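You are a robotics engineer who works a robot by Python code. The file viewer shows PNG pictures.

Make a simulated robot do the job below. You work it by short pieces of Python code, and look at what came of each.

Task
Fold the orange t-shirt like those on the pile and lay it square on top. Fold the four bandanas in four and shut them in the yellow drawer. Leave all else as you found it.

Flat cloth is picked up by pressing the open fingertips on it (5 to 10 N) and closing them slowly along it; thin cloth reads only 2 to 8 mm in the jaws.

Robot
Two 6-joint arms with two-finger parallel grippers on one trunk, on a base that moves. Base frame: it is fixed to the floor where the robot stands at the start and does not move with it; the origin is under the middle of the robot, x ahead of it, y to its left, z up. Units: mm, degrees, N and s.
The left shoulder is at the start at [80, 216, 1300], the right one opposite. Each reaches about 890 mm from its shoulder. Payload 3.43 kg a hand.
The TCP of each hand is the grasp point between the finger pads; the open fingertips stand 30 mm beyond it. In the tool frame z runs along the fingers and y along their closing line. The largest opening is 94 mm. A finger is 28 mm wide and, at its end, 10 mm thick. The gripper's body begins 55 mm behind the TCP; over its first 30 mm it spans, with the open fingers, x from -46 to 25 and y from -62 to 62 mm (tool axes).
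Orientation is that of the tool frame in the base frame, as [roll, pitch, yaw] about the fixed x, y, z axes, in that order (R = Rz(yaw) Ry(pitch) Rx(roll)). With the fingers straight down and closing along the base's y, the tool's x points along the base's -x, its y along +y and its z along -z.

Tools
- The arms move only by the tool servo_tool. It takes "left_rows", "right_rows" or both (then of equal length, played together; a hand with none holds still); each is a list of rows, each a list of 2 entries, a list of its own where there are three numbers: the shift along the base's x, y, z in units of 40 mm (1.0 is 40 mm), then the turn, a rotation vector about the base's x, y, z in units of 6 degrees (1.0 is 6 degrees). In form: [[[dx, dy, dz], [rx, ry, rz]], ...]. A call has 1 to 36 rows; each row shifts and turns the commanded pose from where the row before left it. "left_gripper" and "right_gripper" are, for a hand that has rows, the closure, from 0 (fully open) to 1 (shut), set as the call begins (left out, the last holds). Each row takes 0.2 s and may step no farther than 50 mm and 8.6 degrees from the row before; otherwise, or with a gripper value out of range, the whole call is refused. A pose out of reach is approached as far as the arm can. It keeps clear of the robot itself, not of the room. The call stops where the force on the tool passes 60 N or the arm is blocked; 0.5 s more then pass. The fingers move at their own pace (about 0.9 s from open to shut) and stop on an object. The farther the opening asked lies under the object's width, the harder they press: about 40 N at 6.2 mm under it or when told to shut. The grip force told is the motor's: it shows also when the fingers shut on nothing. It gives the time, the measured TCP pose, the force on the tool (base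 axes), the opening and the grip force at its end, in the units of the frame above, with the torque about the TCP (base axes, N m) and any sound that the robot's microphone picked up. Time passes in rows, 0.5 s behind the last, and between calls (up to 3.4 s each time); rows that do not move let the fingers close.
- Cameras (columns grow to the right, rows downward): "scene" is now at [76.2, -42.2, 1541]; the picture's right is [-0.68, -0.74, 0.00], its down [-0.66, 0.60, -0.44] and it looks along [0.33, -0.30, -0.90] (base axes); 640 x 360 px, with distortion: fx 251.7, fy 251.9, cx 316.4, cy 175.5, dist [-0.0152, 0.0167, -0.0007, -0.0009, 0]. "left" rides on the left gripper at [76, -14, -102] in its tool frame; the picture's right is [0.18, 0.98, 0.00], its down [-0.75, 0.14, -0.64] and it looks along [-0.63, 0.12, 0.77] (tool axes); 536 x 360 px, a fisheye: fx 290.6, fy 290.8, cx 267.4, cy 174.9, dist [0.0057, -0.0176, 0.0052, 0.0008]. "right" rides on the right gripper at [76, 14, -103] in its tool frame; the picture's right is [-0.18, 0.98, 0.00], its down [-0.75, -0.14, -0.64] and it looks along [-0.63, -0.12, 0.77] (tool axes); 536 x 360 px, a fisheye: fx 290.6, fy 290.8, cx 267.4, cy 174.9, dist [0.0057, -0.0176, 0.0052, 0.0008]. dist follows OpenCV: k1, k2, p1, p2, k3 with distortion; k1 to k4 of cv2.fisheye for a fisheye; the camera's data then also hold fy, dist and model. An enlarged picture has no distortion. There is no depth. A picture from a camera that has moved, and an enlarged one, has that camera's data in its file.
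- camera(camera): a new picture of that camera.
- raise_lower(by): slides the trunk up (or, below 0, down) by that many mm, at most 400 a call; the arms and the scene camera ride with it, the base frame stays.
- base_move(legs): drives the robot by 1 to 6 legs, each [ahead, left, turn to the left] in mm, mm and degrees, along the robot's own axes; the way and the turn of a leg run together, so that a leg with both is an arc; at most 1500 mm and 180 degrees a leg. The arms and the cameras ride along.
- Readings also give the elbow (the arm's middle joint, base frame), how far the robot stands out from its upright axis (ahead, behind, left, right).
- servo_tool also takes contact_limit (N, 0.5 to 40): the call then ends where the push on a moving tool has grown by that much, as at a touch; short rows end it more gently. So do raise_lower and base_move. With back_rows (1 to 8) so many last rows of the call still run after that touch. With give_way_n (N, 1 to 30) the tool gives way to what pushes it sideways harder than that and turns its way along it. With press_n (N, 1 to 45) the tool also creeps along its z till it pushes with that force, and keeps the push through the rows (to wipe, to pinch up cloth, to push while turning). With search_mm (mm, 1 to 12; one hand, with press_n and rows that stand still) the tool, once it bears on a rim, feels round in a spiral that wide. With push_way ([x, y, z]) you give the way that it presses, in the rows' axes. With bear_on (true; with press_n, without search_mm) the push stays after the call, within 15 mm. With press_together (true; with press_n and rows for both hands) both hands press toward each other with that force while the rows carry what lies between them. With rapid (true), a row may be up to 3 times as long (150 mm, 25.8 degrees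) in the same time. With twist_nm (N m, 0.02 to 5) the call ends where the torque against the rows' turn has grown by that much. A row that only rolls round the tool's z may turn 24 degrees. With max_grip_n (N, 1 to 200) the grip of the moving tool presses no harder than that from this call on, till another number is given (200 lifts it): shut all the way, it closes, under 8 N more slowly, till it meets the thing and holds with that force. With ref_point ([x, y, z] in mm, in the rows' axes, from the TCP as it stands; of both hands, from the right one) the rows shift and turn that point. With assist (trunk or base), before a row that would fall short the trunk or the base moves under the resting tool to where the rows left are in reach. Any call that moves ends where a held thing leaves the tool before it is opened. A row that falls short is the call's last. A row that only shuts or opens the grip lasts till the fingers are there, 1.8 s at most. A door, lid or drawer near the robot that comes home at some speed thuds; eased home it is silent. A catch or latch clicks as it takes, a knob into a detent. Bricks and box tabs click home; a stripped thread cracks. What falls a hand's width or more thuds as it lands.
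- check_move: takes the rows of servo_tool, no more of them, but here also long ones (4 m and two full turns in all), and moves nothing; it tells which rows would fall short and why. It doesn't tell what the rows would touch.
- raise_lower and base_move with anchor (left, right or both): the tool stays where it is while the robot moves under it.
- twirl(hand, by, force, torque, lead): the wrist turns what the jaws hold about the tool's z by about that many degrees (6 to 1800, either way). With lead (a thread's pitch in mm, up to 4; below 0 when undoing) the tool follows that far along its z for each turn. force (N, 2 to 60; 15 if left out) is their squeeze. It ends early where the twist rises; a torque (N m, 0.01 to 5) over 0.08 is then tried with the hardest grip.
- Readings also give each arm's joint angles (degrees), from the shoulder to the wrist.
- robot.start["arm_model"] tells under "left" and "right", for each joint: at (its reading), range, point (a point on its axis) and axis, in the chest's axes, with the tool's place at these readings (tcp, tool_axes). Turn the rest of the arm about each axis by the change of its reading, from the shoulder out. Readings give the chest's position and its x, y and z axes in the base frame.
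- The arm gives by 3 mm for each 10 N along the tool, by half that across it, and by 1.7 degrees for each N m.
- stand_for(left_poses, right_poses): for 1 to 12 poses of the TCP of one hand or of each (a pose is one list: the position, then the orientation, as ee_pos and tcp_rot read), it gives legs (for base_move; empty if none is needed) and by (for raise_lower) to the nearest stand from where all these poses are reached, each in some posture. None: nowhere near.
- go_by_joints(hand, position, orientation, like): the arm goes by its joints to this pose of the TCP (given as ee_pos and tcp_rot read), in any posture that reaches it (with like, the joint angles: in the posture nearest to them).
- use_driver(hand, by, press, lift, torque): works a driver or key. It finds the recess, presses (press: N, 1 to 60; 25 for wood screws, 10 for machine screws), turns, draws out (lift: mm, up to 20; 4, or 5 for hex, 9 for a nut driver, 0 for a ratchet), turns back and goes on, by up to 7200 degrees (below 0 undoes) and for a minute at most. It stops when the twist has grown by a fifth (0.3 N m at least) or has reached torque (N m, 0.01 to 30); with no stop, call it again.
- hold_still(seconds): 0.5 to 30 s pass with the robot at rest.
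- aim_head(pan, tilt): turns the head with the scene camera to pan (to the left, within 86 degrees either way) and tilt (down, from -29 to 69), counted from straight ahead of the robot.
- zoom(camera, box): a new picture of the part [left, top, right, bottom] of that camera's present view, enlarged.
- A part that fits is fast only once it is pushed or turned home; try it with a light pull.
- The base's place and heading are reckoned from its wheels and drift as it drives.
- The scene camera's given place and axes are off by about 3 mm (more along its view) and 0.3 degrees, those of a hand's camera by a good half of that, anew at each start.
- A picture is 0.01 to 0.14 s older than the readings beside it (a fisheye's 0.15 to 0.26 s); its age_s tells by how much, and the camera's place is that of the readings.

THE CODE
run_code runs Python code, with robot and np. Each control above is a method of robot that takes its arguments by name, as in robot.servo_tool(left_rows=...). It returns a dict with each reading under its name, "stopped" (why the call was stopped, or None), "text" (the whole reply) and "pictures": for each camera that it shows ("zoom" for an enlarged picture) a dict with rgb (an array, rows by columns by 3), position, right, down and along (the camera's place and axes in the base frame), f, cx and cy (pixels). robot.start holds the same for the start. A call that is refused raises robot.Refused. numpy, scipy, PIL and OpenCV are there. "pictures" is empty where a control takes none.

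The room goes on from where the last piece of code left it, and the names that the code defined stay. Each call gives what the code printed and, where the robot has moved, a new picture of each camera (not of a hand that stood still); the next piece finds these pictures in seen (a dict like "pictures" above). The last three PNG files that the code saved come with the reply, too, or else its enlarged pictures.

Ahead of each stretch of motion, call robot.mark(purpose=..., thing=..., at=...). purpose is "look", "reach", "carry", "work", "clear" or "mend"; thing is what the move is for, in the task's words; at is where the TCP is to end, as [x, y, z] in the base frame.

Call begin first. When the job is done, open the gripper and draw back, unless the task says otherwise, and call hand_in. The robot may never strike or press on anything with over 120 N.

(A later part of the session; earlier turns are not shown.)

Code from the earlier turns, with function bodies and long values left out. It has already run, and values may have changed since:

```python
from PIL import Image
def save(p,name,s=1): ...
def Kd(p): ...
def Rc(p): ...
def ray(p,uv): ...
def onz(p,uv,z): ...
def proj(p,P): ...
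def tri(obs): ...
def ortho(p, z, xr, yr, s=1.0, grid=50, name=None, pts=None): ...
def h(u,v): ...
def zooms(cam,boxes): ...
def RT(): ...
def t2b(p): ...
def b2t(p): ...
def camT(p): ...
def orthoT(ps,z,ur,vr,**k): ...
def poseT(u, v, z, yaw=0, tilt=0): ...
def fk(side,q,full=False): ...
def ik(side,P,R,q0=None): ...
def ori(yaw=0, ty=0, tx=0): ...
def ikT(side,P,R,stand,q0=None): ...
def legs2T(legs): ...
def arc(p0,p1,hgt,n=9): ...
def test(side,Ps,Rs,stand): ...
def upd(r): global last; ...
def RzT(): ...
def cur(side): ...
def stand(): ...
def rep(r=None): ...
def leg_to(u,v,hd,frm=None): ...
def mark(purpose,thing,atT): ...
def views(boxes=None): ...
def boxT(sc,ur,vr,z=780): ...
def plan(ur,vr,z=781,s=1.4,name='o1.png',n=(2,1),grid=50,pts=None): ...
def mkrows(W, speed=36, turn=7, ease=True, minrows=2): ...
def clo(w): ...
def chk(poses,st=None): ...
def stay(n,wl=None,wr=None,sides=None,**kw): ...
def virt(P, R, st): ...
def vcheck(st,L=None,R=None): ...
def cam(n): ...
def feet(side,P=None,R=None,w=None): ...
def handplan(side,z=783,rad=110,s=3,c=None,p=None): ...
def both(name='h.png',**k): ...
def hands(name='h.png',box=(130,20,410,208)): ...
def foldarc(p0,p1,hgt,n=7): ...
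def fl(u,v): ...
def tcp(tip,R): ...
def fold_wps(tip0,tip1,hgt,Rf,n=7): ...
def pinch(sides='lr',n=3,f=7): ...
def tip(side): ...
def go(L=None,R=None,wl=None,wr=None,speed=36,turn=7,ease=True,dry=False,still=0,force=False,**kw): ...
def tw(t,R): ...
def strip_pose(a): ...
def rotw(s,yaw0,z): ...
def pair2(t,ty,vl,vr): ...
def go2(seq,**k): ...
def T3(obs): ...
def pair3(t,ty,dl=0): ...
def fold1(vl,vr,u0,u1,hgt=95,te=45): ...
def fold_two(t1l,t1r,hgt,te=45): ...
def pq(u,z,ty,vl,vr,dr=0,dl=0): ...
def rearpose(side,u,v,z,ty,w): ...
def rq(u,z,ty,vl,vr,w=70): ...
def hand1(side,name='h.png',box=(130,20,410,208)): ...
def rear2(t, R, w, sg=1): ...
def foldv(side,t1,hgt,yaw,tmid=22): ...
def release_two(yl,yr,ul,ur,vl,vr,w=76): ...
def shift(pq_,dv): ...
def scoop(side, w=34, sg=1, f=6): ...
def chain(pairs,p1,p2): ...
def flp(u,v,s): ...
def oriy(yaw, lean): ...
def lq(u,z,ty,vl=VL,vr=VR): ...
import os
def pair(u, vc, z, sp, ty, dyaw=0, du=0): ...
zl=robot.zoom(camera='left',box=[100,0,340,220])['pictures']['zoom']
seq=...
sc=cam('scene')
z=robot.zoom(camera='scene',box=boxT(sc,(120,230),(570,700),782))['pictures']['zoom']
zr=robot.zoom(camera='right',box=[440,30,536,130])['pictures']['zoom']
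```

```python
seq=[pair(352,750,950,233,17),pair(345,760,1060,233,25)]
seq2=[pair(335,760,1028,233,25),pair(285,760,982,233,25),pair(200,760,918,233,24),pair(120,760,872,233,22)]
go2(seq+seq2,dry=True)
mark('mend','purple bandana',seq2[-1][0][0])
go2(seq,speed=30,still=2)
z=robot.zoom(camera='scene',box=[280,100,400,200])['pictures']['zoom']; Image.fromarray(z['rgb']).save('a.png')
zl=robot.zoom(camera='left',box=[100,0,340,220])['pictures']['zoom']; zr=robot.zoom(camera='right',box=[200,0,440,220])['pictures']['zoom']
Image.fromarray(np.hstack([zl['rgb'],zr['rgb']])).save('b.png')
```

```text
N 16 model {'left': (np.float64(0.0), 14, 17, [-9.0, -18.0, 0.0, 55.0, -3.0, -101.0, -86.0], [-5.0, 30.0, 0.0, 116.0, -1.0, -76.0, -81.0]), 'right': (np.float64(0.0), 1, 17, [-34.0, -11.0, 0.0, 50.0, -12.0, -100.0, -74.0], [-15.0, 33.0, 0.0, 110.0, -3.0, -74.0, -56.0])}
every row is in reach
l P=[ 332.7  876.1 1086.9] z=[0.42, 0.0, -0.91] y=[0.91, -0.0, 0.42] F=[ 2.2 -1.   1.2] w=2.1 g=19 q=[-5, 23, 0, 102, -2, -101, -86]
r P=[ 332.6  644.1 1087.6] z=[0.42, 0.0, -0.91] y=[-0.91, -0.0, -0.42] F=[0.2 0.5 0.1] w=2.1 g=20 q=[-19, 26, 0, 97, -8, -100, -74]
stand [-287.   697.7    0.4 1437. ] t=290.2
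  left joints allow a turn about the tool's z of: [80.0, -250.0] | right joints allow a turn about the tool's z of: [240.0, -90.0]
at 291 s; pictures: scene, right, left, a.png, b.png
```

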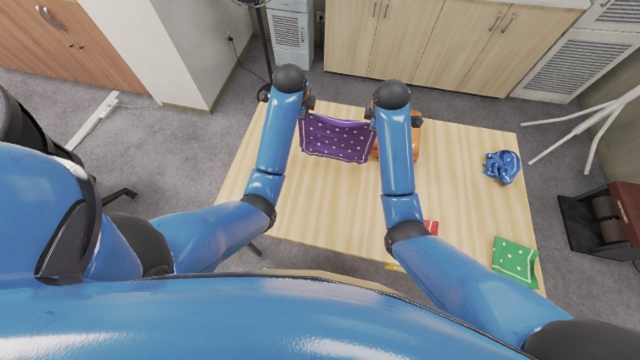

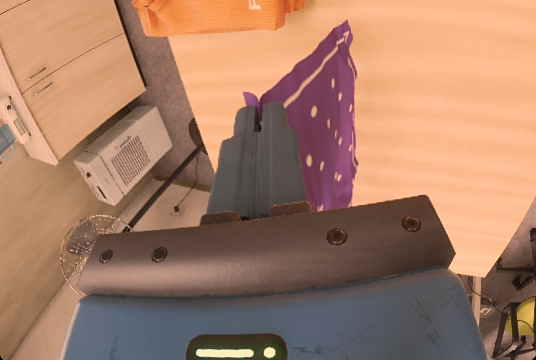

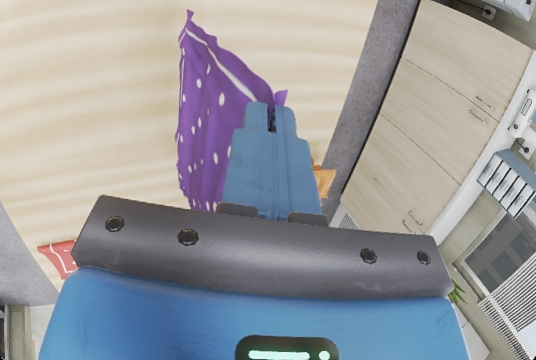

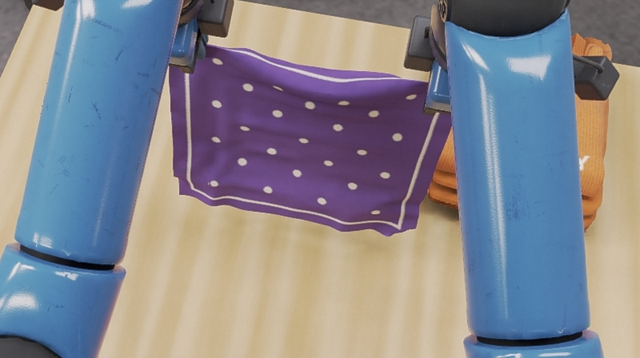

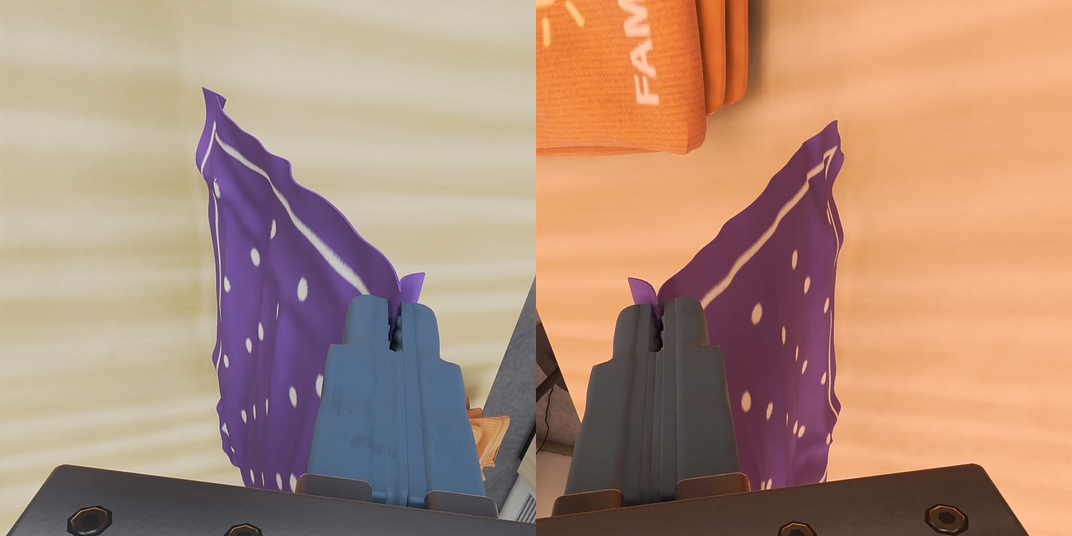

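```python
mark('work','purple bandana',seq2[-1][0][0])
go2(seq2,speed=26,still=2)
plan((40,440),(560,960),782,1.8,'o1.png')
both(z=782,rad=150,s=2,c=None); os.remove('/tmp/_t.png')
```

```text
l P=[108.2 876.9 899.9] z=[0.38, -0.01, -0.93] y=[0.93, 0.01, 0.38] F=[ 0.4 -0.4 -1. ] w=2.1 g=20 q=[-9, -18, 0, 116, -3, -76, -81]
r P=[108.5 643.1 900.4] z=[0.38, -0.0, -0.93] y=[-0.93, -0.01, -0.38] F=[-0.5  0.2 -1. ] w=2.1 g=20 q=[-34, -11, 0, 111, -12, -81, -56]
stand [-287.4  697.8    0.4 1437. ] t=293.7
  left joints allow a turn about the tool's z of: [90.0, -250.0] | right joints allow a turn about the tool's z of: [220.0, -110.0]
at 294 s; pictures: scene, right, left, o1.png, h.png
```

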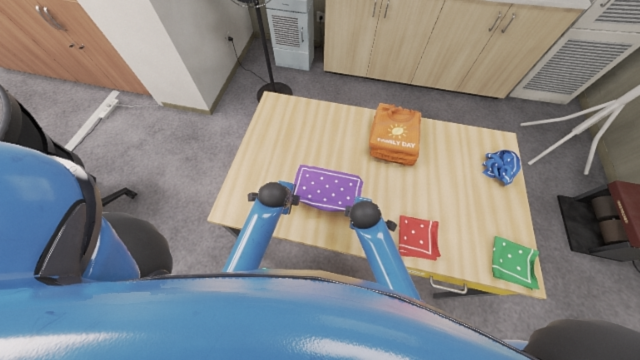

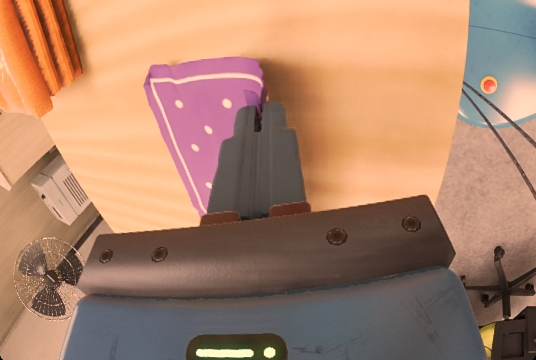

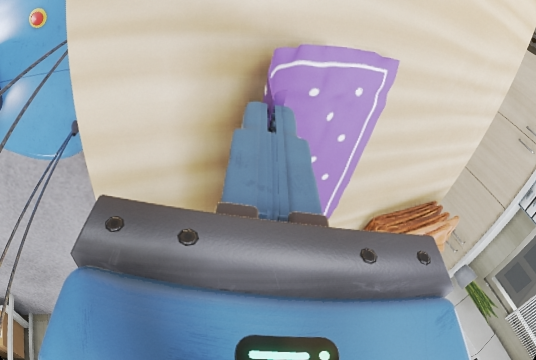

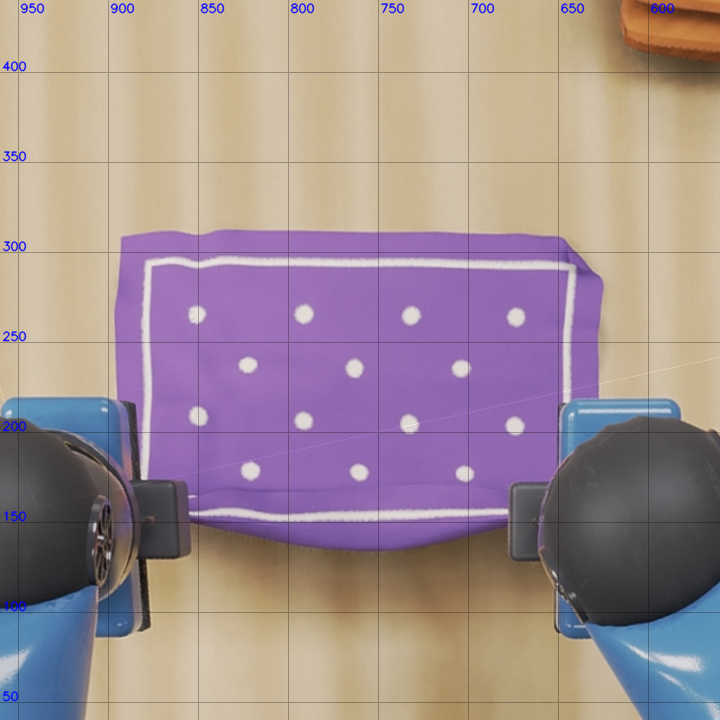

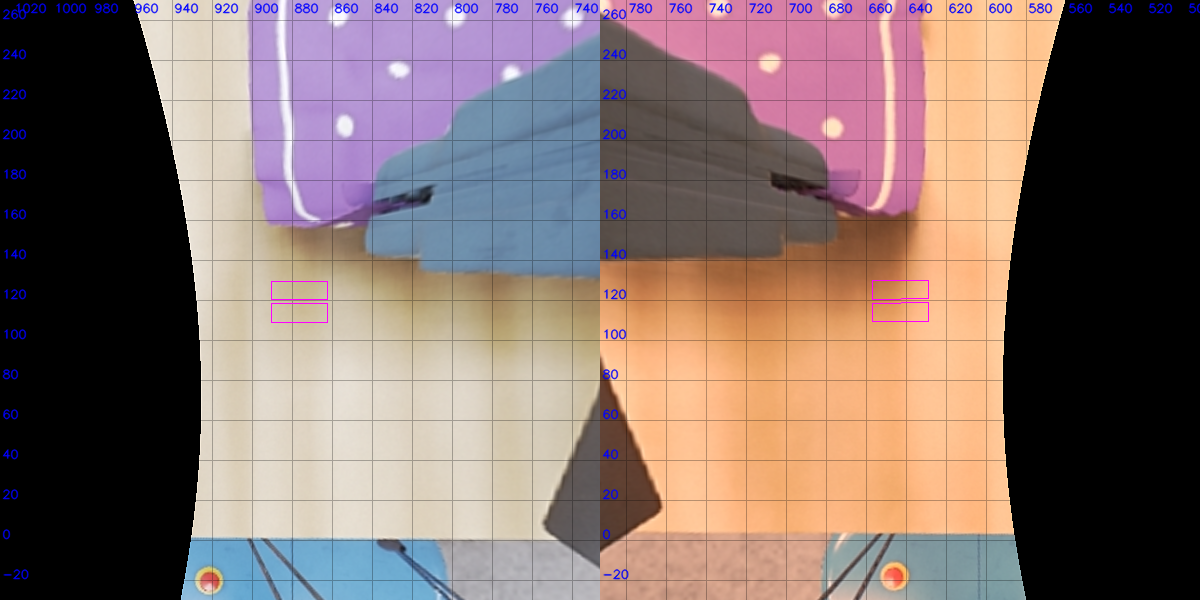

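```python
a=handplan('left',z=781.5,rad=80,s=3.5,c=[270,860]); b=handplan('right',z=781.5,rad=80,s=3.5,c=[270,670])
Image.fromarray(np.hstack([a,b])).save('h.png'); os.remove('/tmp/_t.png')
```

```text
at 294 s; pictures: h.png
```

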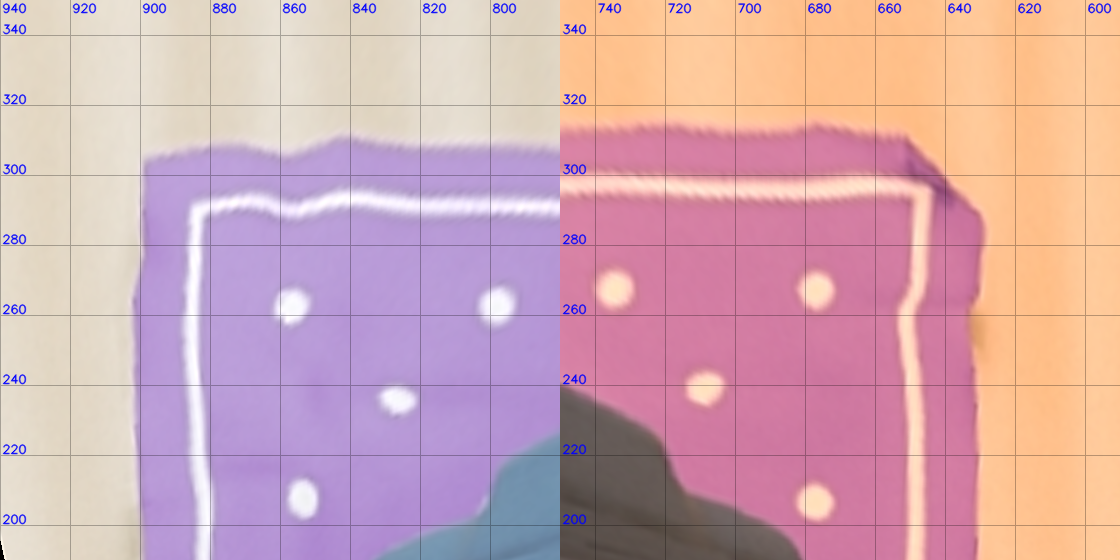

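```python
seq=[pair(155,762,880,233,18),pair(205,763.5,870,233,12),pair(248,765,843,233,5),pair(272,765,810,233,0),pair(278,765,787,233,0)]
mark('work','purple bandana',seq[-1][0][0])
go2(seq,speed=24,still=1)
plan((100,380),(590,940),783,2,'o1.png')
both(z=783,rad=70,s=4); os.remove('/tmp/_t.png')
```

```text
l P=[278.1 881.9 817.1] z=[0.0, 0.0, -1.0] y=[1.0, -0.01, -0.0] F=[ 0.  -0.5 -0.2] w=2.1 g=19 q=[-4, 24, 0, 54, 0, -78, -87]
r P=[278.8 649.  818.1] z=[-0.0, -0.0, -1.0] y=[-1.0, 0.01, 0.0] F=[-0.6 -0.1 -0.7] w=2.1 g=19 q=[-19, 31, 0, 44, 0, -75, -71]
stand [-286.8  697.7    0.4 1436.9] t=296.6
  left joints allow a turn about the tool's z of: [80.0, -250.0] | right joints allow a turn about the tool's z of: [240.0, -100.0]
at 297 s; pictures: scene, right, left, o1.png, h.png
```

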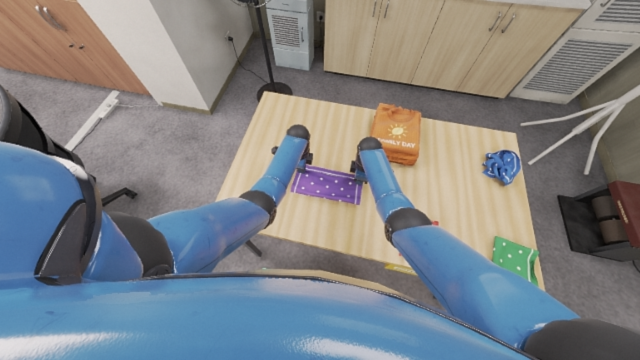

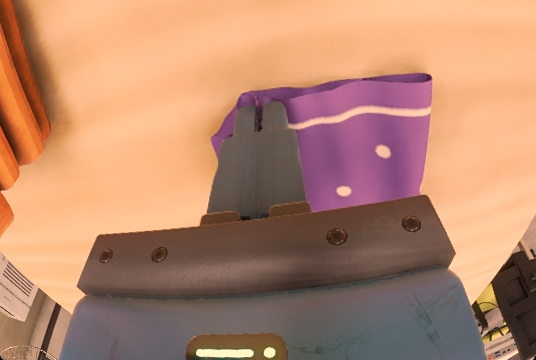

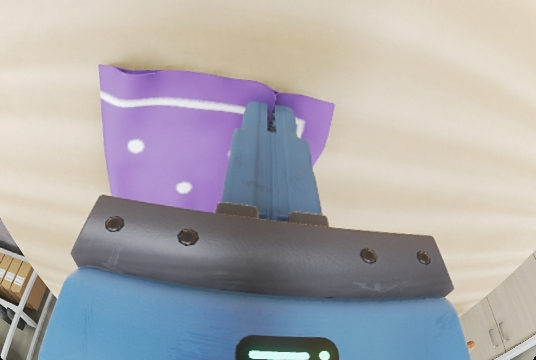

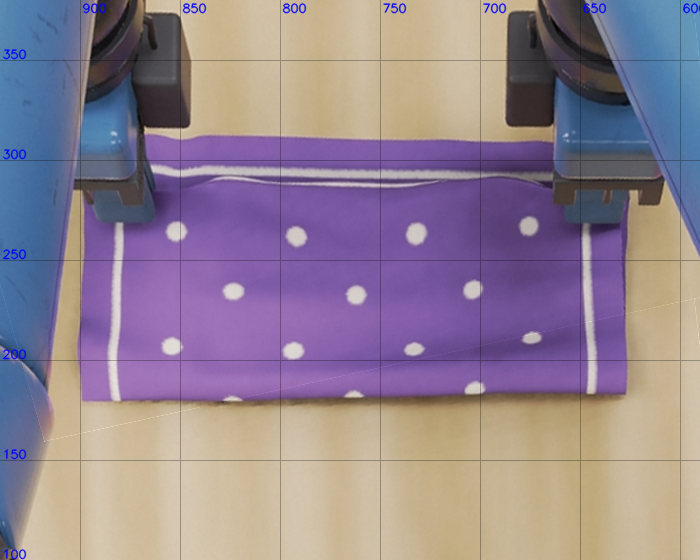

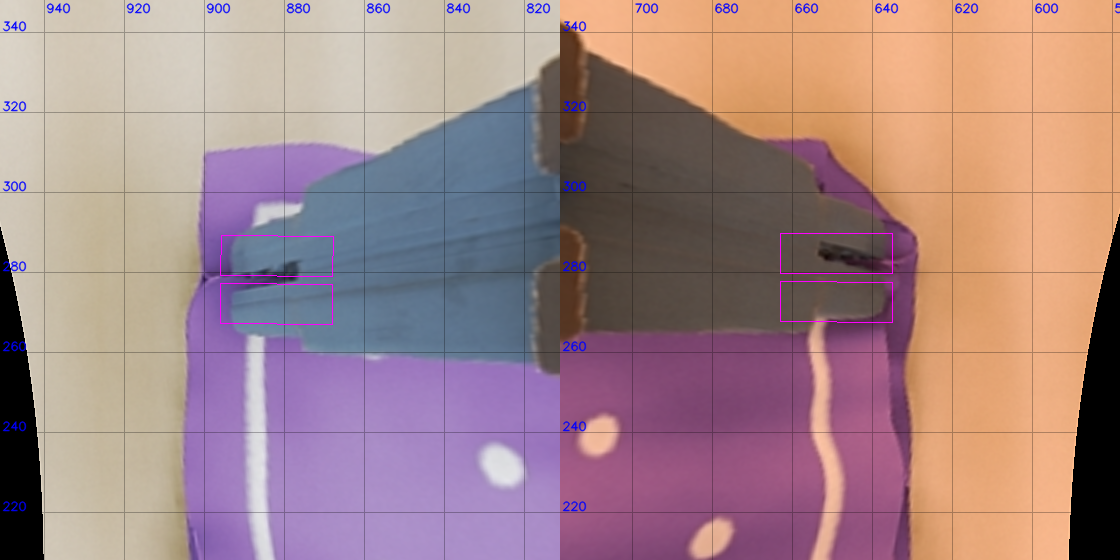

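```python
mark('clear','purple bandana',[291,882,840])
go(L=[[278.5,882,811.8]],R=[[278.8,649,812.6]],speed=6,ease=False)
go(L=[[290.5,882,811.8]],R=[[290.8,649,812.6]],wl=26,wr=26,speed=6,ease=False,still=1,max_grip_n=200)
hands()
```

```text
l P=[278.5 882.  811.9] z=[0.0, 0.0, -1.0] y=[1.0, -0.01, 0.0] F=[ 0.1 -1.9 -0.2] w=2.1 g=20 q=[-4, 25, 0, 52, 0, -77, -87]
r P=[278.4 649.  812.7] z=[-0.0, -0.0, -1.0] y=[-1.0, 0.01, 0.0] F=[ 0.5  0.6 -0.2] w=2.1 g=20 q=[-19, 31, 0, 42, 0, -73, -71]
stand [-287.1  697.8    0.4 1437. ] t=297.3
  left joints allow a turn about the tool's z of: [80.0, -250.0] | right joints allow a turn about the tool's z of: [240.0, -100.0]
l P=[290.7 882.  811.6] z=[0.0, 0.0, -1.0] y=[1.0, -0.01, -0.0] F=[ 1.1 -0.2  0.3] w=26.1 g=0 q=[-4, 28, 0, 47, 0, -75, -87]
r P=[290.6 648.5 812.4] z=[-0.0, -0.0, -1.0] y=[-1.0, 0.01, 0.0] F=[ 0.2  0.6 -0.4] w=26.1 g=0 q=[-18, 35, 0, 35, 0, -70, -71]
stand [-287.2  697.7    0.4 1437. ] t=298.2
  left joints allow a turn about the tool's z of: [80.0, -250.0] | right joints allow a turn about the tool's z of: [240.0, -100.0]
at 298 s; pictures: scene, right, left, h.png
```

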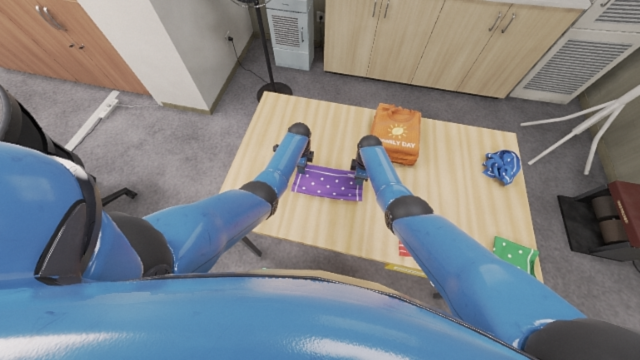

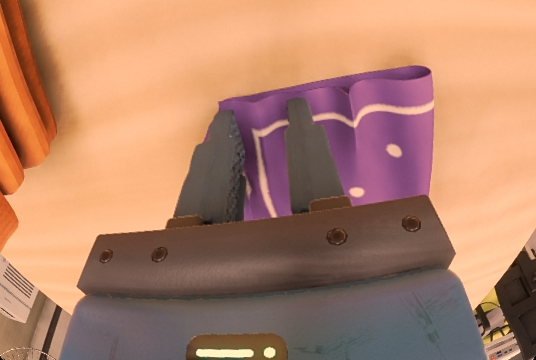

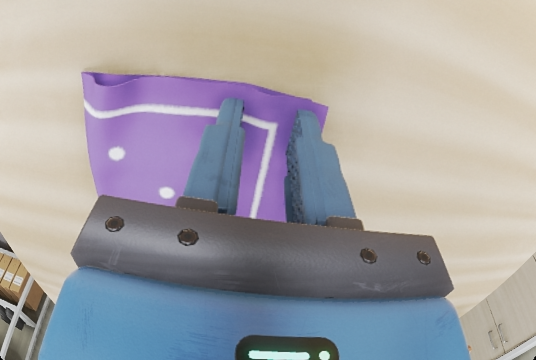

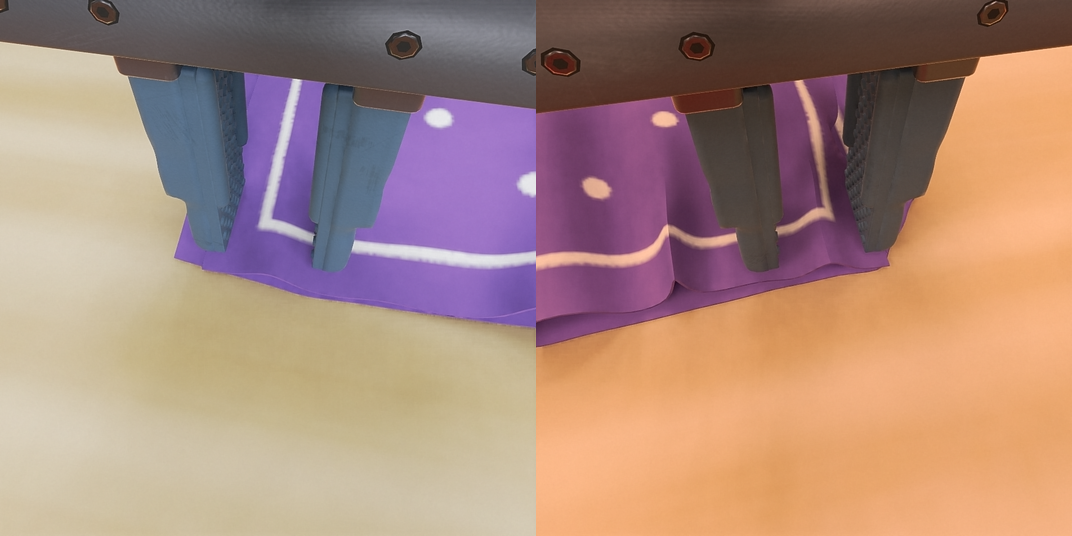

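```python
go(L=[[295,882,811.5]],R=[[297,648.8,812.2]],speed=4,ease=False)
Rs=ori(0,0,-4)
Lw=[([296,882,840],ori(-88)),tw([272,886,825],ori(-45,0,-2)),tw([247,888.5,800],Rs)]
Rw=[([297,645,845],ori(90)),tw([250,560,880],ori(90,8)),tw([205,425,900],ori(90,15))]
mark('reach','purple bandana',Lw[-1][0])
go(L=Lw,R=Rw,wl=34,wr=34,speed=36,turn=8)
plan((120,380),(590,940),783,2,'o1.png')
Image.fromarray(handplan('left',z=783,rad=90,s=4)).save('h.png'); os.remove('/tmp/_t.png')
```

```text
l P=[294.7 881.7 812. ] z=[0.0, 0.0, -1.0] y=[1.0, -0.01, 0.0] F=[ 0.3 -1.5  1.5] w=26.1 g=0 q=[-4, 29, 0, 45, 0, -74, -87]
r P=[297.5 648.9 812.7] z=[-0.0, -0.0, -1.0] y=[-1.0, 0.01, 0.0] F=[-0.8  0.5  0.3] w=26.1 g=0 q=[-18, 38, 0, 30, 0, -68, -71]
stand [-287.5  697.6    0.4 1437. ] t=299.1
  left joints allow a turn about the tool's z of: [80.0, -250.0] | right joints allow a turn about the tool's z of: [240.0, -100.0]
l P=[247.2 890.4 829.8] z=[-0.0, -0.07, -1.0] y=[-0.01, 1.0, -0.07] F=[ 1.4 -1.  -1.8] w=34.1 g=0 q=[-2, 18, 0, 67, 4, -84, 1]
r P=[196.7 425.4 928.5] z=[0.26, -0.0, -0.97] y=[-0.97, -0.0, -0.26] F=[-0.1  1.2 -0.4] w=34.1 g=0 q=[10, 0, 0, 106, 2, -91, -99]
stand [-287.5  697.6    0.4 1437. ] t=302.2
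  left joints allow a turn about the tool's z of: [170.0, -170.0] | right joints allow a turn about the tool's z of: [270.0, -70.0]
at 302 s; pictures: scene, right, left, o1.png, h.png
```

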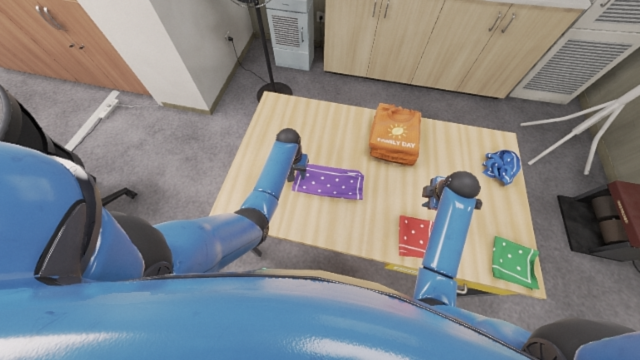

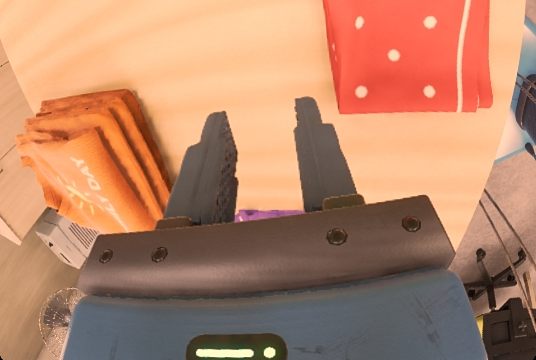

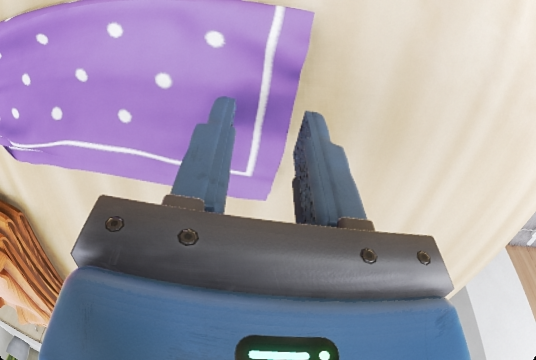

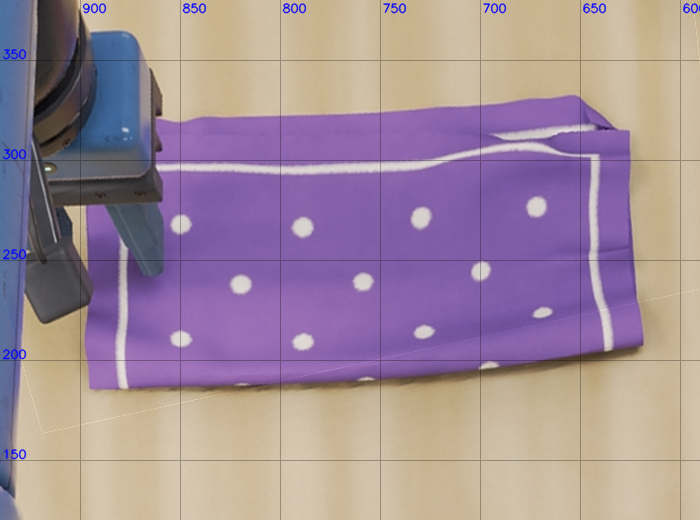

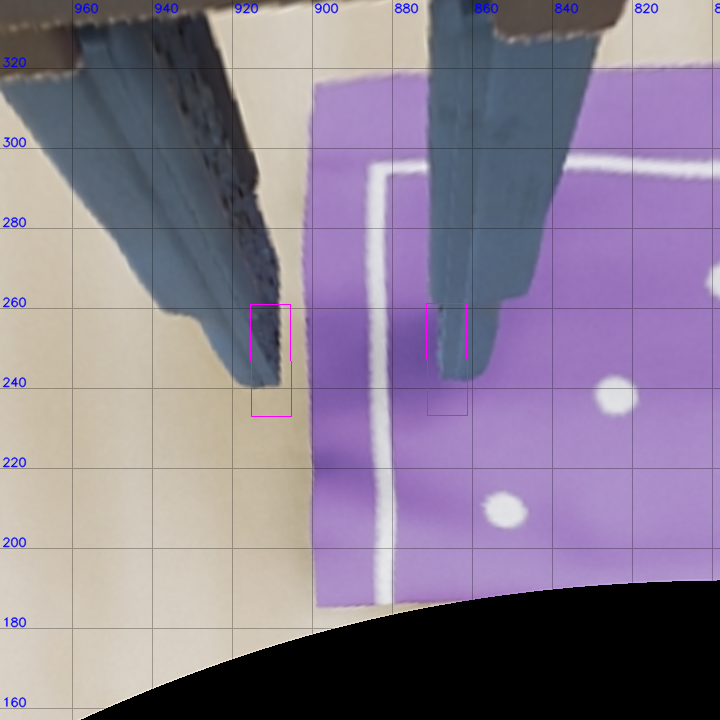

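```python
mark('reach','purple bandana',tcp([251.5,887.5,783.5],Rs))
go(L=[tw([251.5,887.5,783.5],Rs)],speed=10)
scoop('left')
print(tip('left'))
hand1('left','h.png',(130,20,410,208))
```

```text
l P=[252.2 890.2 813.1] z=[-0.0, -0.07, -1.0] y=[0.0, 1.0, -0.07] F=[-1.  -0.4  0.5] w=34.1 g=0 q=[-2, 19, 0, 61, 4, -80, 0]
r P=[197.  425.7 928.3] z=[0.26, -0.0, -0.97] y=[-0.97, -0.0, -0.26] F=[ 0.   1.1 -0.3] w=34.1 g=0 q=[10, 0, 0, 106, 2, -91, -99]
stand [-287.3  697.7    0.4 1437. ] t=303.2
  left joints allow a turn about the tool's z of: [170.0, -170.0]
l P=[251.5 889.8 810.9] z=[-0.0, -0.06, -1.0] y=[0.0, 1.0, -0.06] F=[0.1 0.1 5.9] w=33.9 g=0 q=[-2, 20, 0, 60, 4, -80, 0]
r P=[195.9 425.4 928.8] z=[0.26, -0.0, -0.97] y=[-0.97, -0.0, -0.26] F=[-0.2  1.1 -0.4] w=34.1 g=0 q=[10, 0, 0, 106, 2, -91, -99]
stand [-289.   697.2    0.4 1437.1] t=304.1
  left joints allow a turn about the tool's z of: [170.0, -170.0]
l P=[252.2 873.3 810.4] z=[0.0, -0.07, -1.0] y=[0.0, 1.0, -0.07] F=[-1.5 -1.6  6.1] w=4.5 g=10 q=[-4, 20, 0, 60, 4, -79, 2]
r P=[195.9 425.  928.8] z=[0.26, -0.0, -0.97] y=[-0.97, -0.0, -0.26] F=[ 0.   1.  -1.1] w=34.1 g=0 q=[10, 0, 0, 106, 2, -91, -99]
stand [-288.5  697.7    0.4 1437. ] t=306.4
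  left joints allow a turn about the tool's z of: [170.0, -170.0]
[252.4 871.2 780.5]
at 306 s; pictures: scene, left, h.png
```

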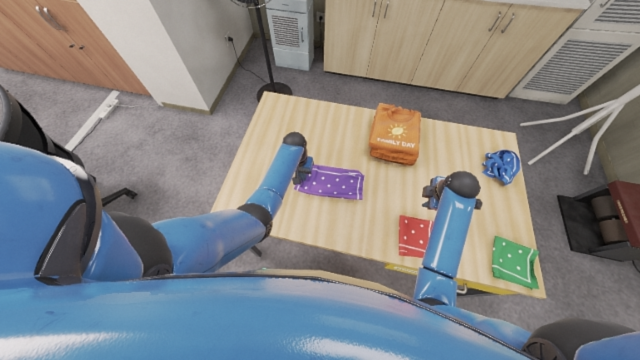

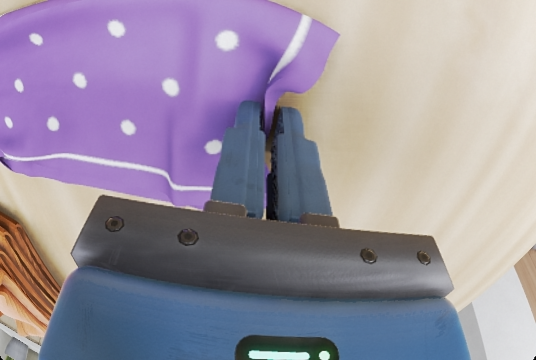

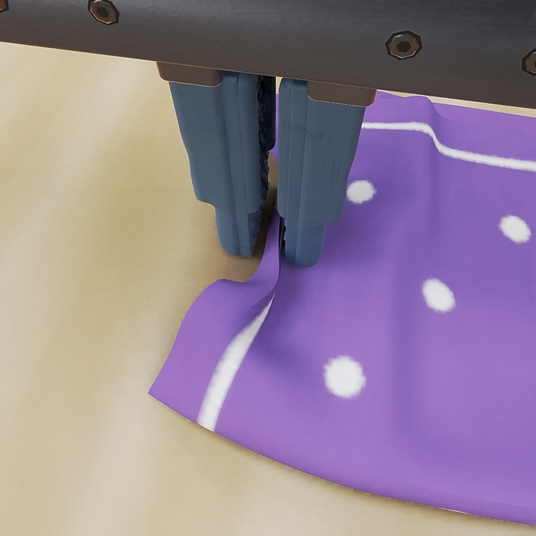

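```python
t1=np.array([265.5,662.5,793.])
wp=fold_wps(tip('left'),t1,88,lambda s:ori(4*s,0,-4+4*s+14*np.sin(np.pi*s)))[1:]
mark('work','purple bandana',wp[-1][0])
go(L=wp,wl=0,speed=26,still=1,max_grip_n=20)
plan((140,380),(560,860),783,2.4,'o1.png')
Image.fromarray(handplan('left',z=783,rad=100,s=3.5)).save('h.png'); os.remove('/tmp/_t.png')
```

```text
l P=[264.8 663.8 820.4] z=[-0.01, -0.0, -1.0] y=[-0.07, 1.0, -0.0] F=[ 0.8 -0.8  1.1] w=3.5 g=22 q=[-28, 38, 0, 30, 0, -69, 32]
r P=[196.8 425.2 928.3] z=[0.26, -0.0, -0.97] y=[-0.97, -0.0, -0.26] F=[ 0.6  1.3 -0.3] w=34.1 g=0 q=[10, 0, 0, 106, 2, -91, -99]
stand [-287.2  697.7    0.4 1437. ] t=309.5
  left joints allow a turn about the tool's z of: [200.0, -140.0]
at 309 s; pictures: scene, left, o1.png, h.png
```

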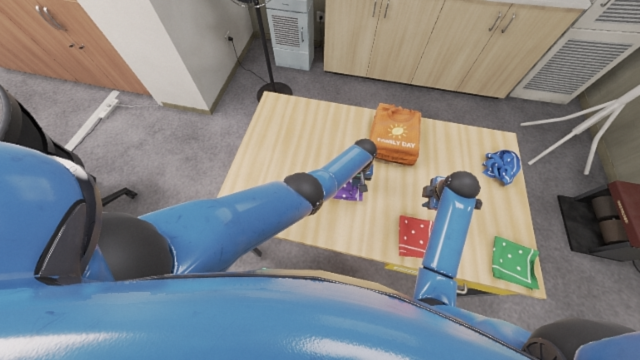

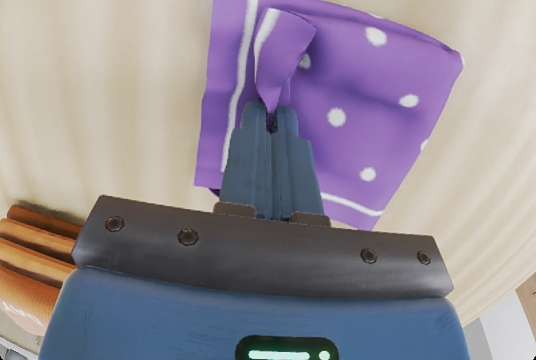

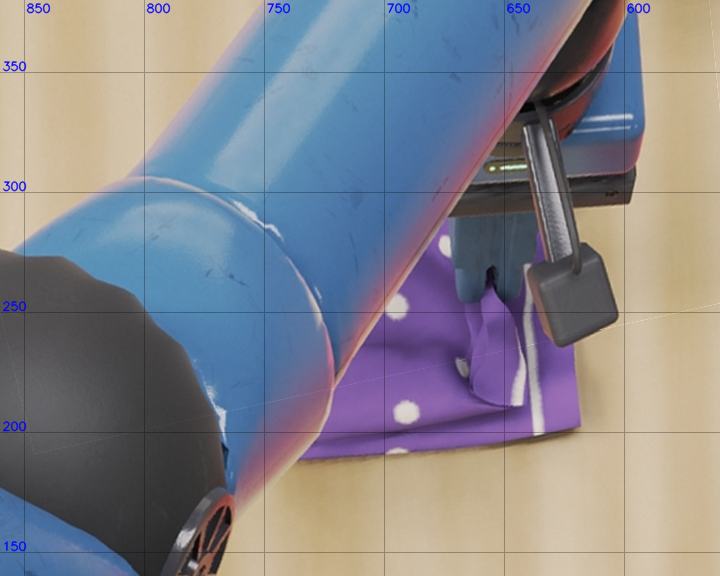

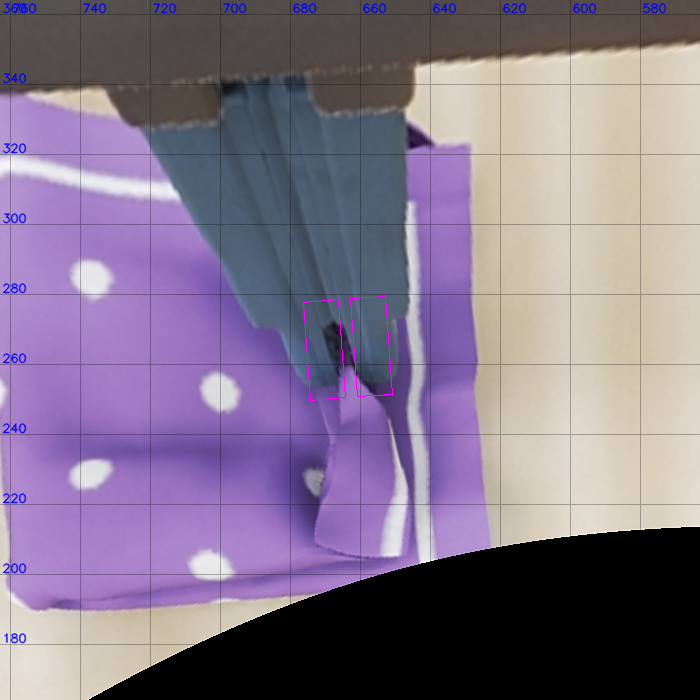

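```python
dirv=np.array([-np.sin(np.radians(4)),np.cos(np.radians(4)),0]); T0=np.array([267.5,627,0])
wp=rear2(T0+dirv*41+[0,0,790],ori(4,0,-4),76)
mark('clear','purple bandana',wp[0])
go(L=[wp],wl=76,speed=13,ease=False,still=2,max_grip_n=200)
Image.fromarray(handplan('left',z=783,rad=100,s=3.5,c=[265,670])).save('h.png'); os.remove('/tmp/_t.png')
```

```text
l P=[267.  632.  822.1] z=[0.0, -0.07, -1.0] y=[-0.07, 1.0, -0.07] F=[ 2.8 -0.5 -2. ] w=75.7 g=0 q=[-30, 44, 0, 20, 4, -62, 32]
r P=[196.7 425.2 928.4] z=[0.26, -0.0, -0.97] y=[-0.97, -0.0, -0.26] F=[ 0.6  1.3 -0.3] w=34.1 g=0 q=[10, 0, 0, 106, 2, -91, -99]
stand [-287.4  697.7    0.4 1437. ] t=310.5
  left joints allow a turn about the tool's z of: [200.0, -140.0]
at 311 s; pictures: scene, left, h.png
```

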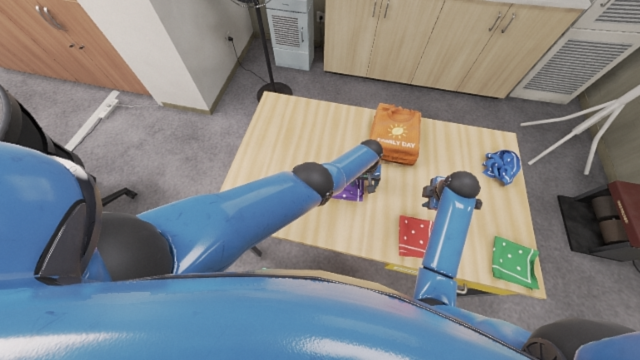

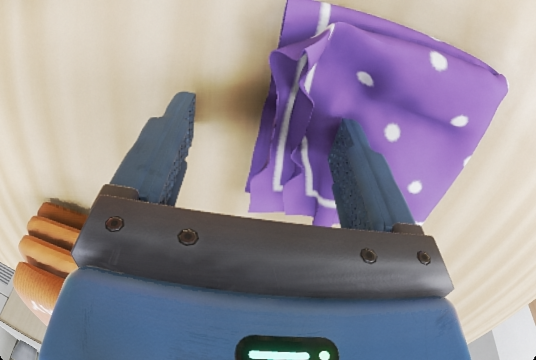

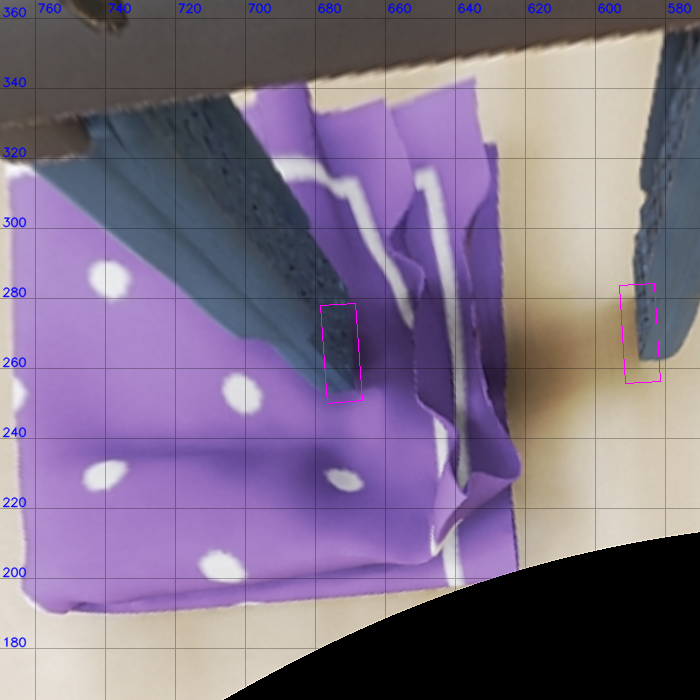

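```python
z=robot.zoom(camera='left',box=[200,0,440,240])['pictures']['zoom']; Image.fromarray(z['rgb']).resize((800,800)).save('a.png')
sc=cam('scene'); z2=robot.zoom(camera='scene',box=boxT(sc,(180,350),(600,780),785))['pictures']['zoom']; Image.fromarray(z2['rgb']).save('b.png')
z3=robot.zoom(camera='right',box=[200,150,340,250])['pictures']['zoom']; Image.fromarray(z3['rgb']).save('c.png')
```

```text
at 311 s; pictures: a.png, b.png, c.png
```

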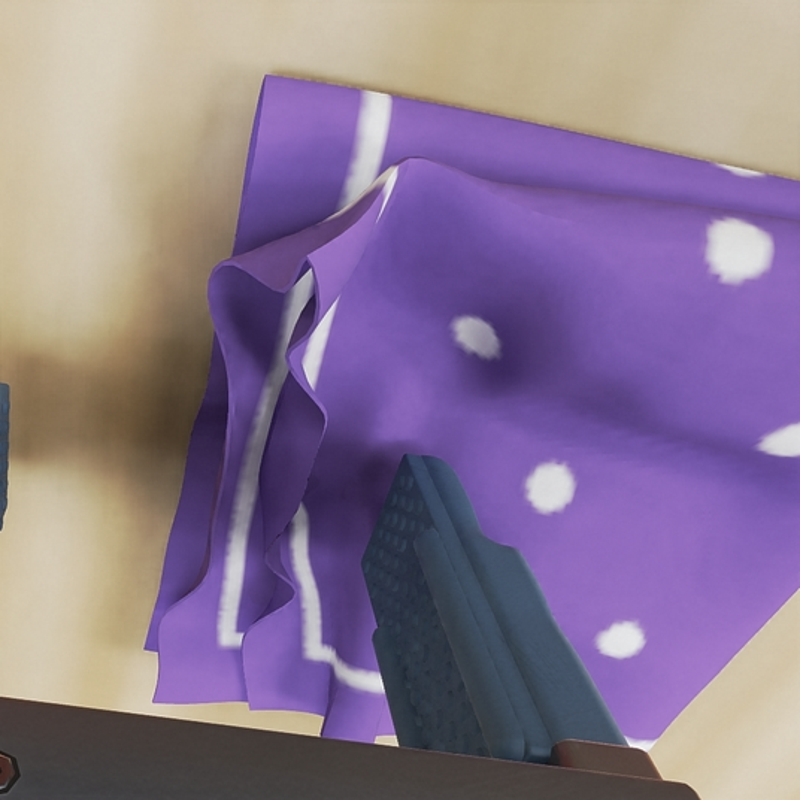

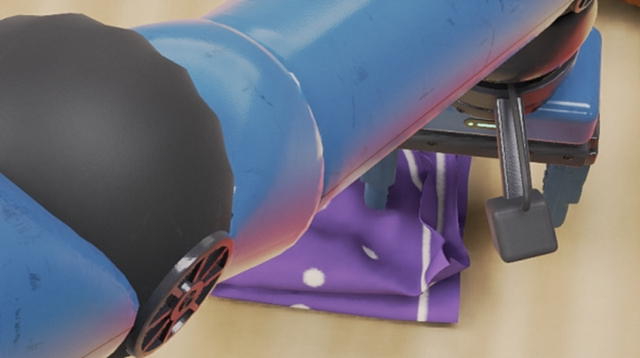

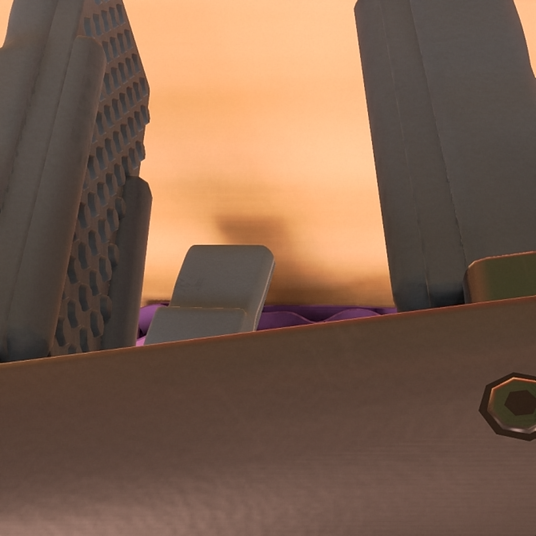

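```python
def qq(u,v,z,yaw=10): return rear2([u,v,z],ori(yaw,0,-4),76)
wp=[qq(250,666,787.5,8),qq(236,648,786.5,14),qq(224,622,786.5,18),qq(218,602,789,18),qq(216,596,825,18)]
mark('work','purple bandana',wp[-1][0])
go(L=wp,speed=13,still=1)
plan((140,380),(560,860),783,2.4,'o1.png')
Image.fromarray(handplan('left',z=783,rad=110,s=3.2,c=[255,670])).save('h.png'); os.remove('/tmp/_t.png')
```

```text
N 12 model {'left': (np.float64(2.5), 7, 12, [-38.0, 38.0, 0.0, 12.0, 3.0, -73.0, 31.0], [-30.0, 48.0, 0.0, 38.0, 4.0, -57.0, 55.0])}
left hand would fall short: row 7 (row 7: the arm is stretched; short by 6.0 mm and 0.0 degrees; another posture of the arm reaches the last pose; with assist the robot looks for a place from which the rows are in reach)
Traceback (most recent call last):
  File "code118", line 4, in <module>
    go(L=wp,speed=13,still=1)
    ~~^^^^^^^^^^^^^^^^^^^^^^^
  File "code33", line 19, in go
    if not dry: raise RuntimeError('check failed, nothing moved')
                ^^^^^^^^^^^^^^^^^^^^^^^^^^^^^^^^^^^^^^^^^^^^^^^^^
RuntimeError: check failed, nothing moved
at 311 s; pictures: scene
```

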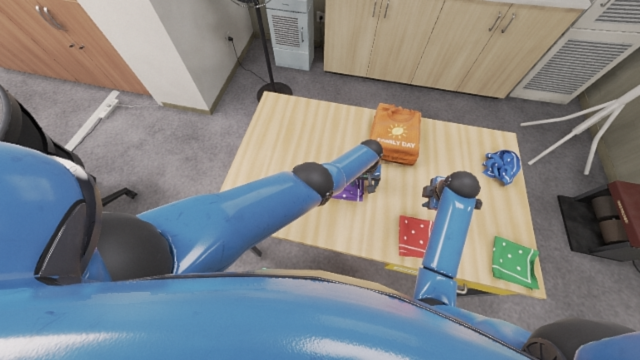

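```python
wp=[qq(250,666,787.5,-6),qq(236,648,786.5,-14),qq(224,622,786.5,-18),qq(218,604,789,-18),qq(216,600,825,-18)]
mark('work','purple bandana',wp[-1][0])
go(L=wp,speed=13,still=1)
plan((140,380),(560,860),783,2.4,'o1.png')
Image.fromarray(handplan('left',z=783,rad=110,s=3.2,c=[255,670])).save('h.png'); os.remove('/tmp/_t.png')
```

```text
l P=[204.5 566.2 857.3] z=[-0.0, -0.07, -1.0] y=[0.31, 0.95, -0.07] F=[-0.3 -1.3 -1.6] w=75.7 g=0 q=[-39, 32, 0, 49, 3, -78, 20]
r P=[196.8 425.1 928.3] z=[0.26, -0.0, -0.97] y=[-0.97, -0.0, -0.26] F=[ 0.2  1.1 -0.1] w=34.1 g=0 q=[10, 0, 0, 106, 2, -91, -99]
stand [-287.1  697.6    0.4 1437. ] t=313.6
  left joints allow a turn about the tool's z of: [190.0, -150.0]
at 314 s; pictures: scene, left, o1.png, h.png
```

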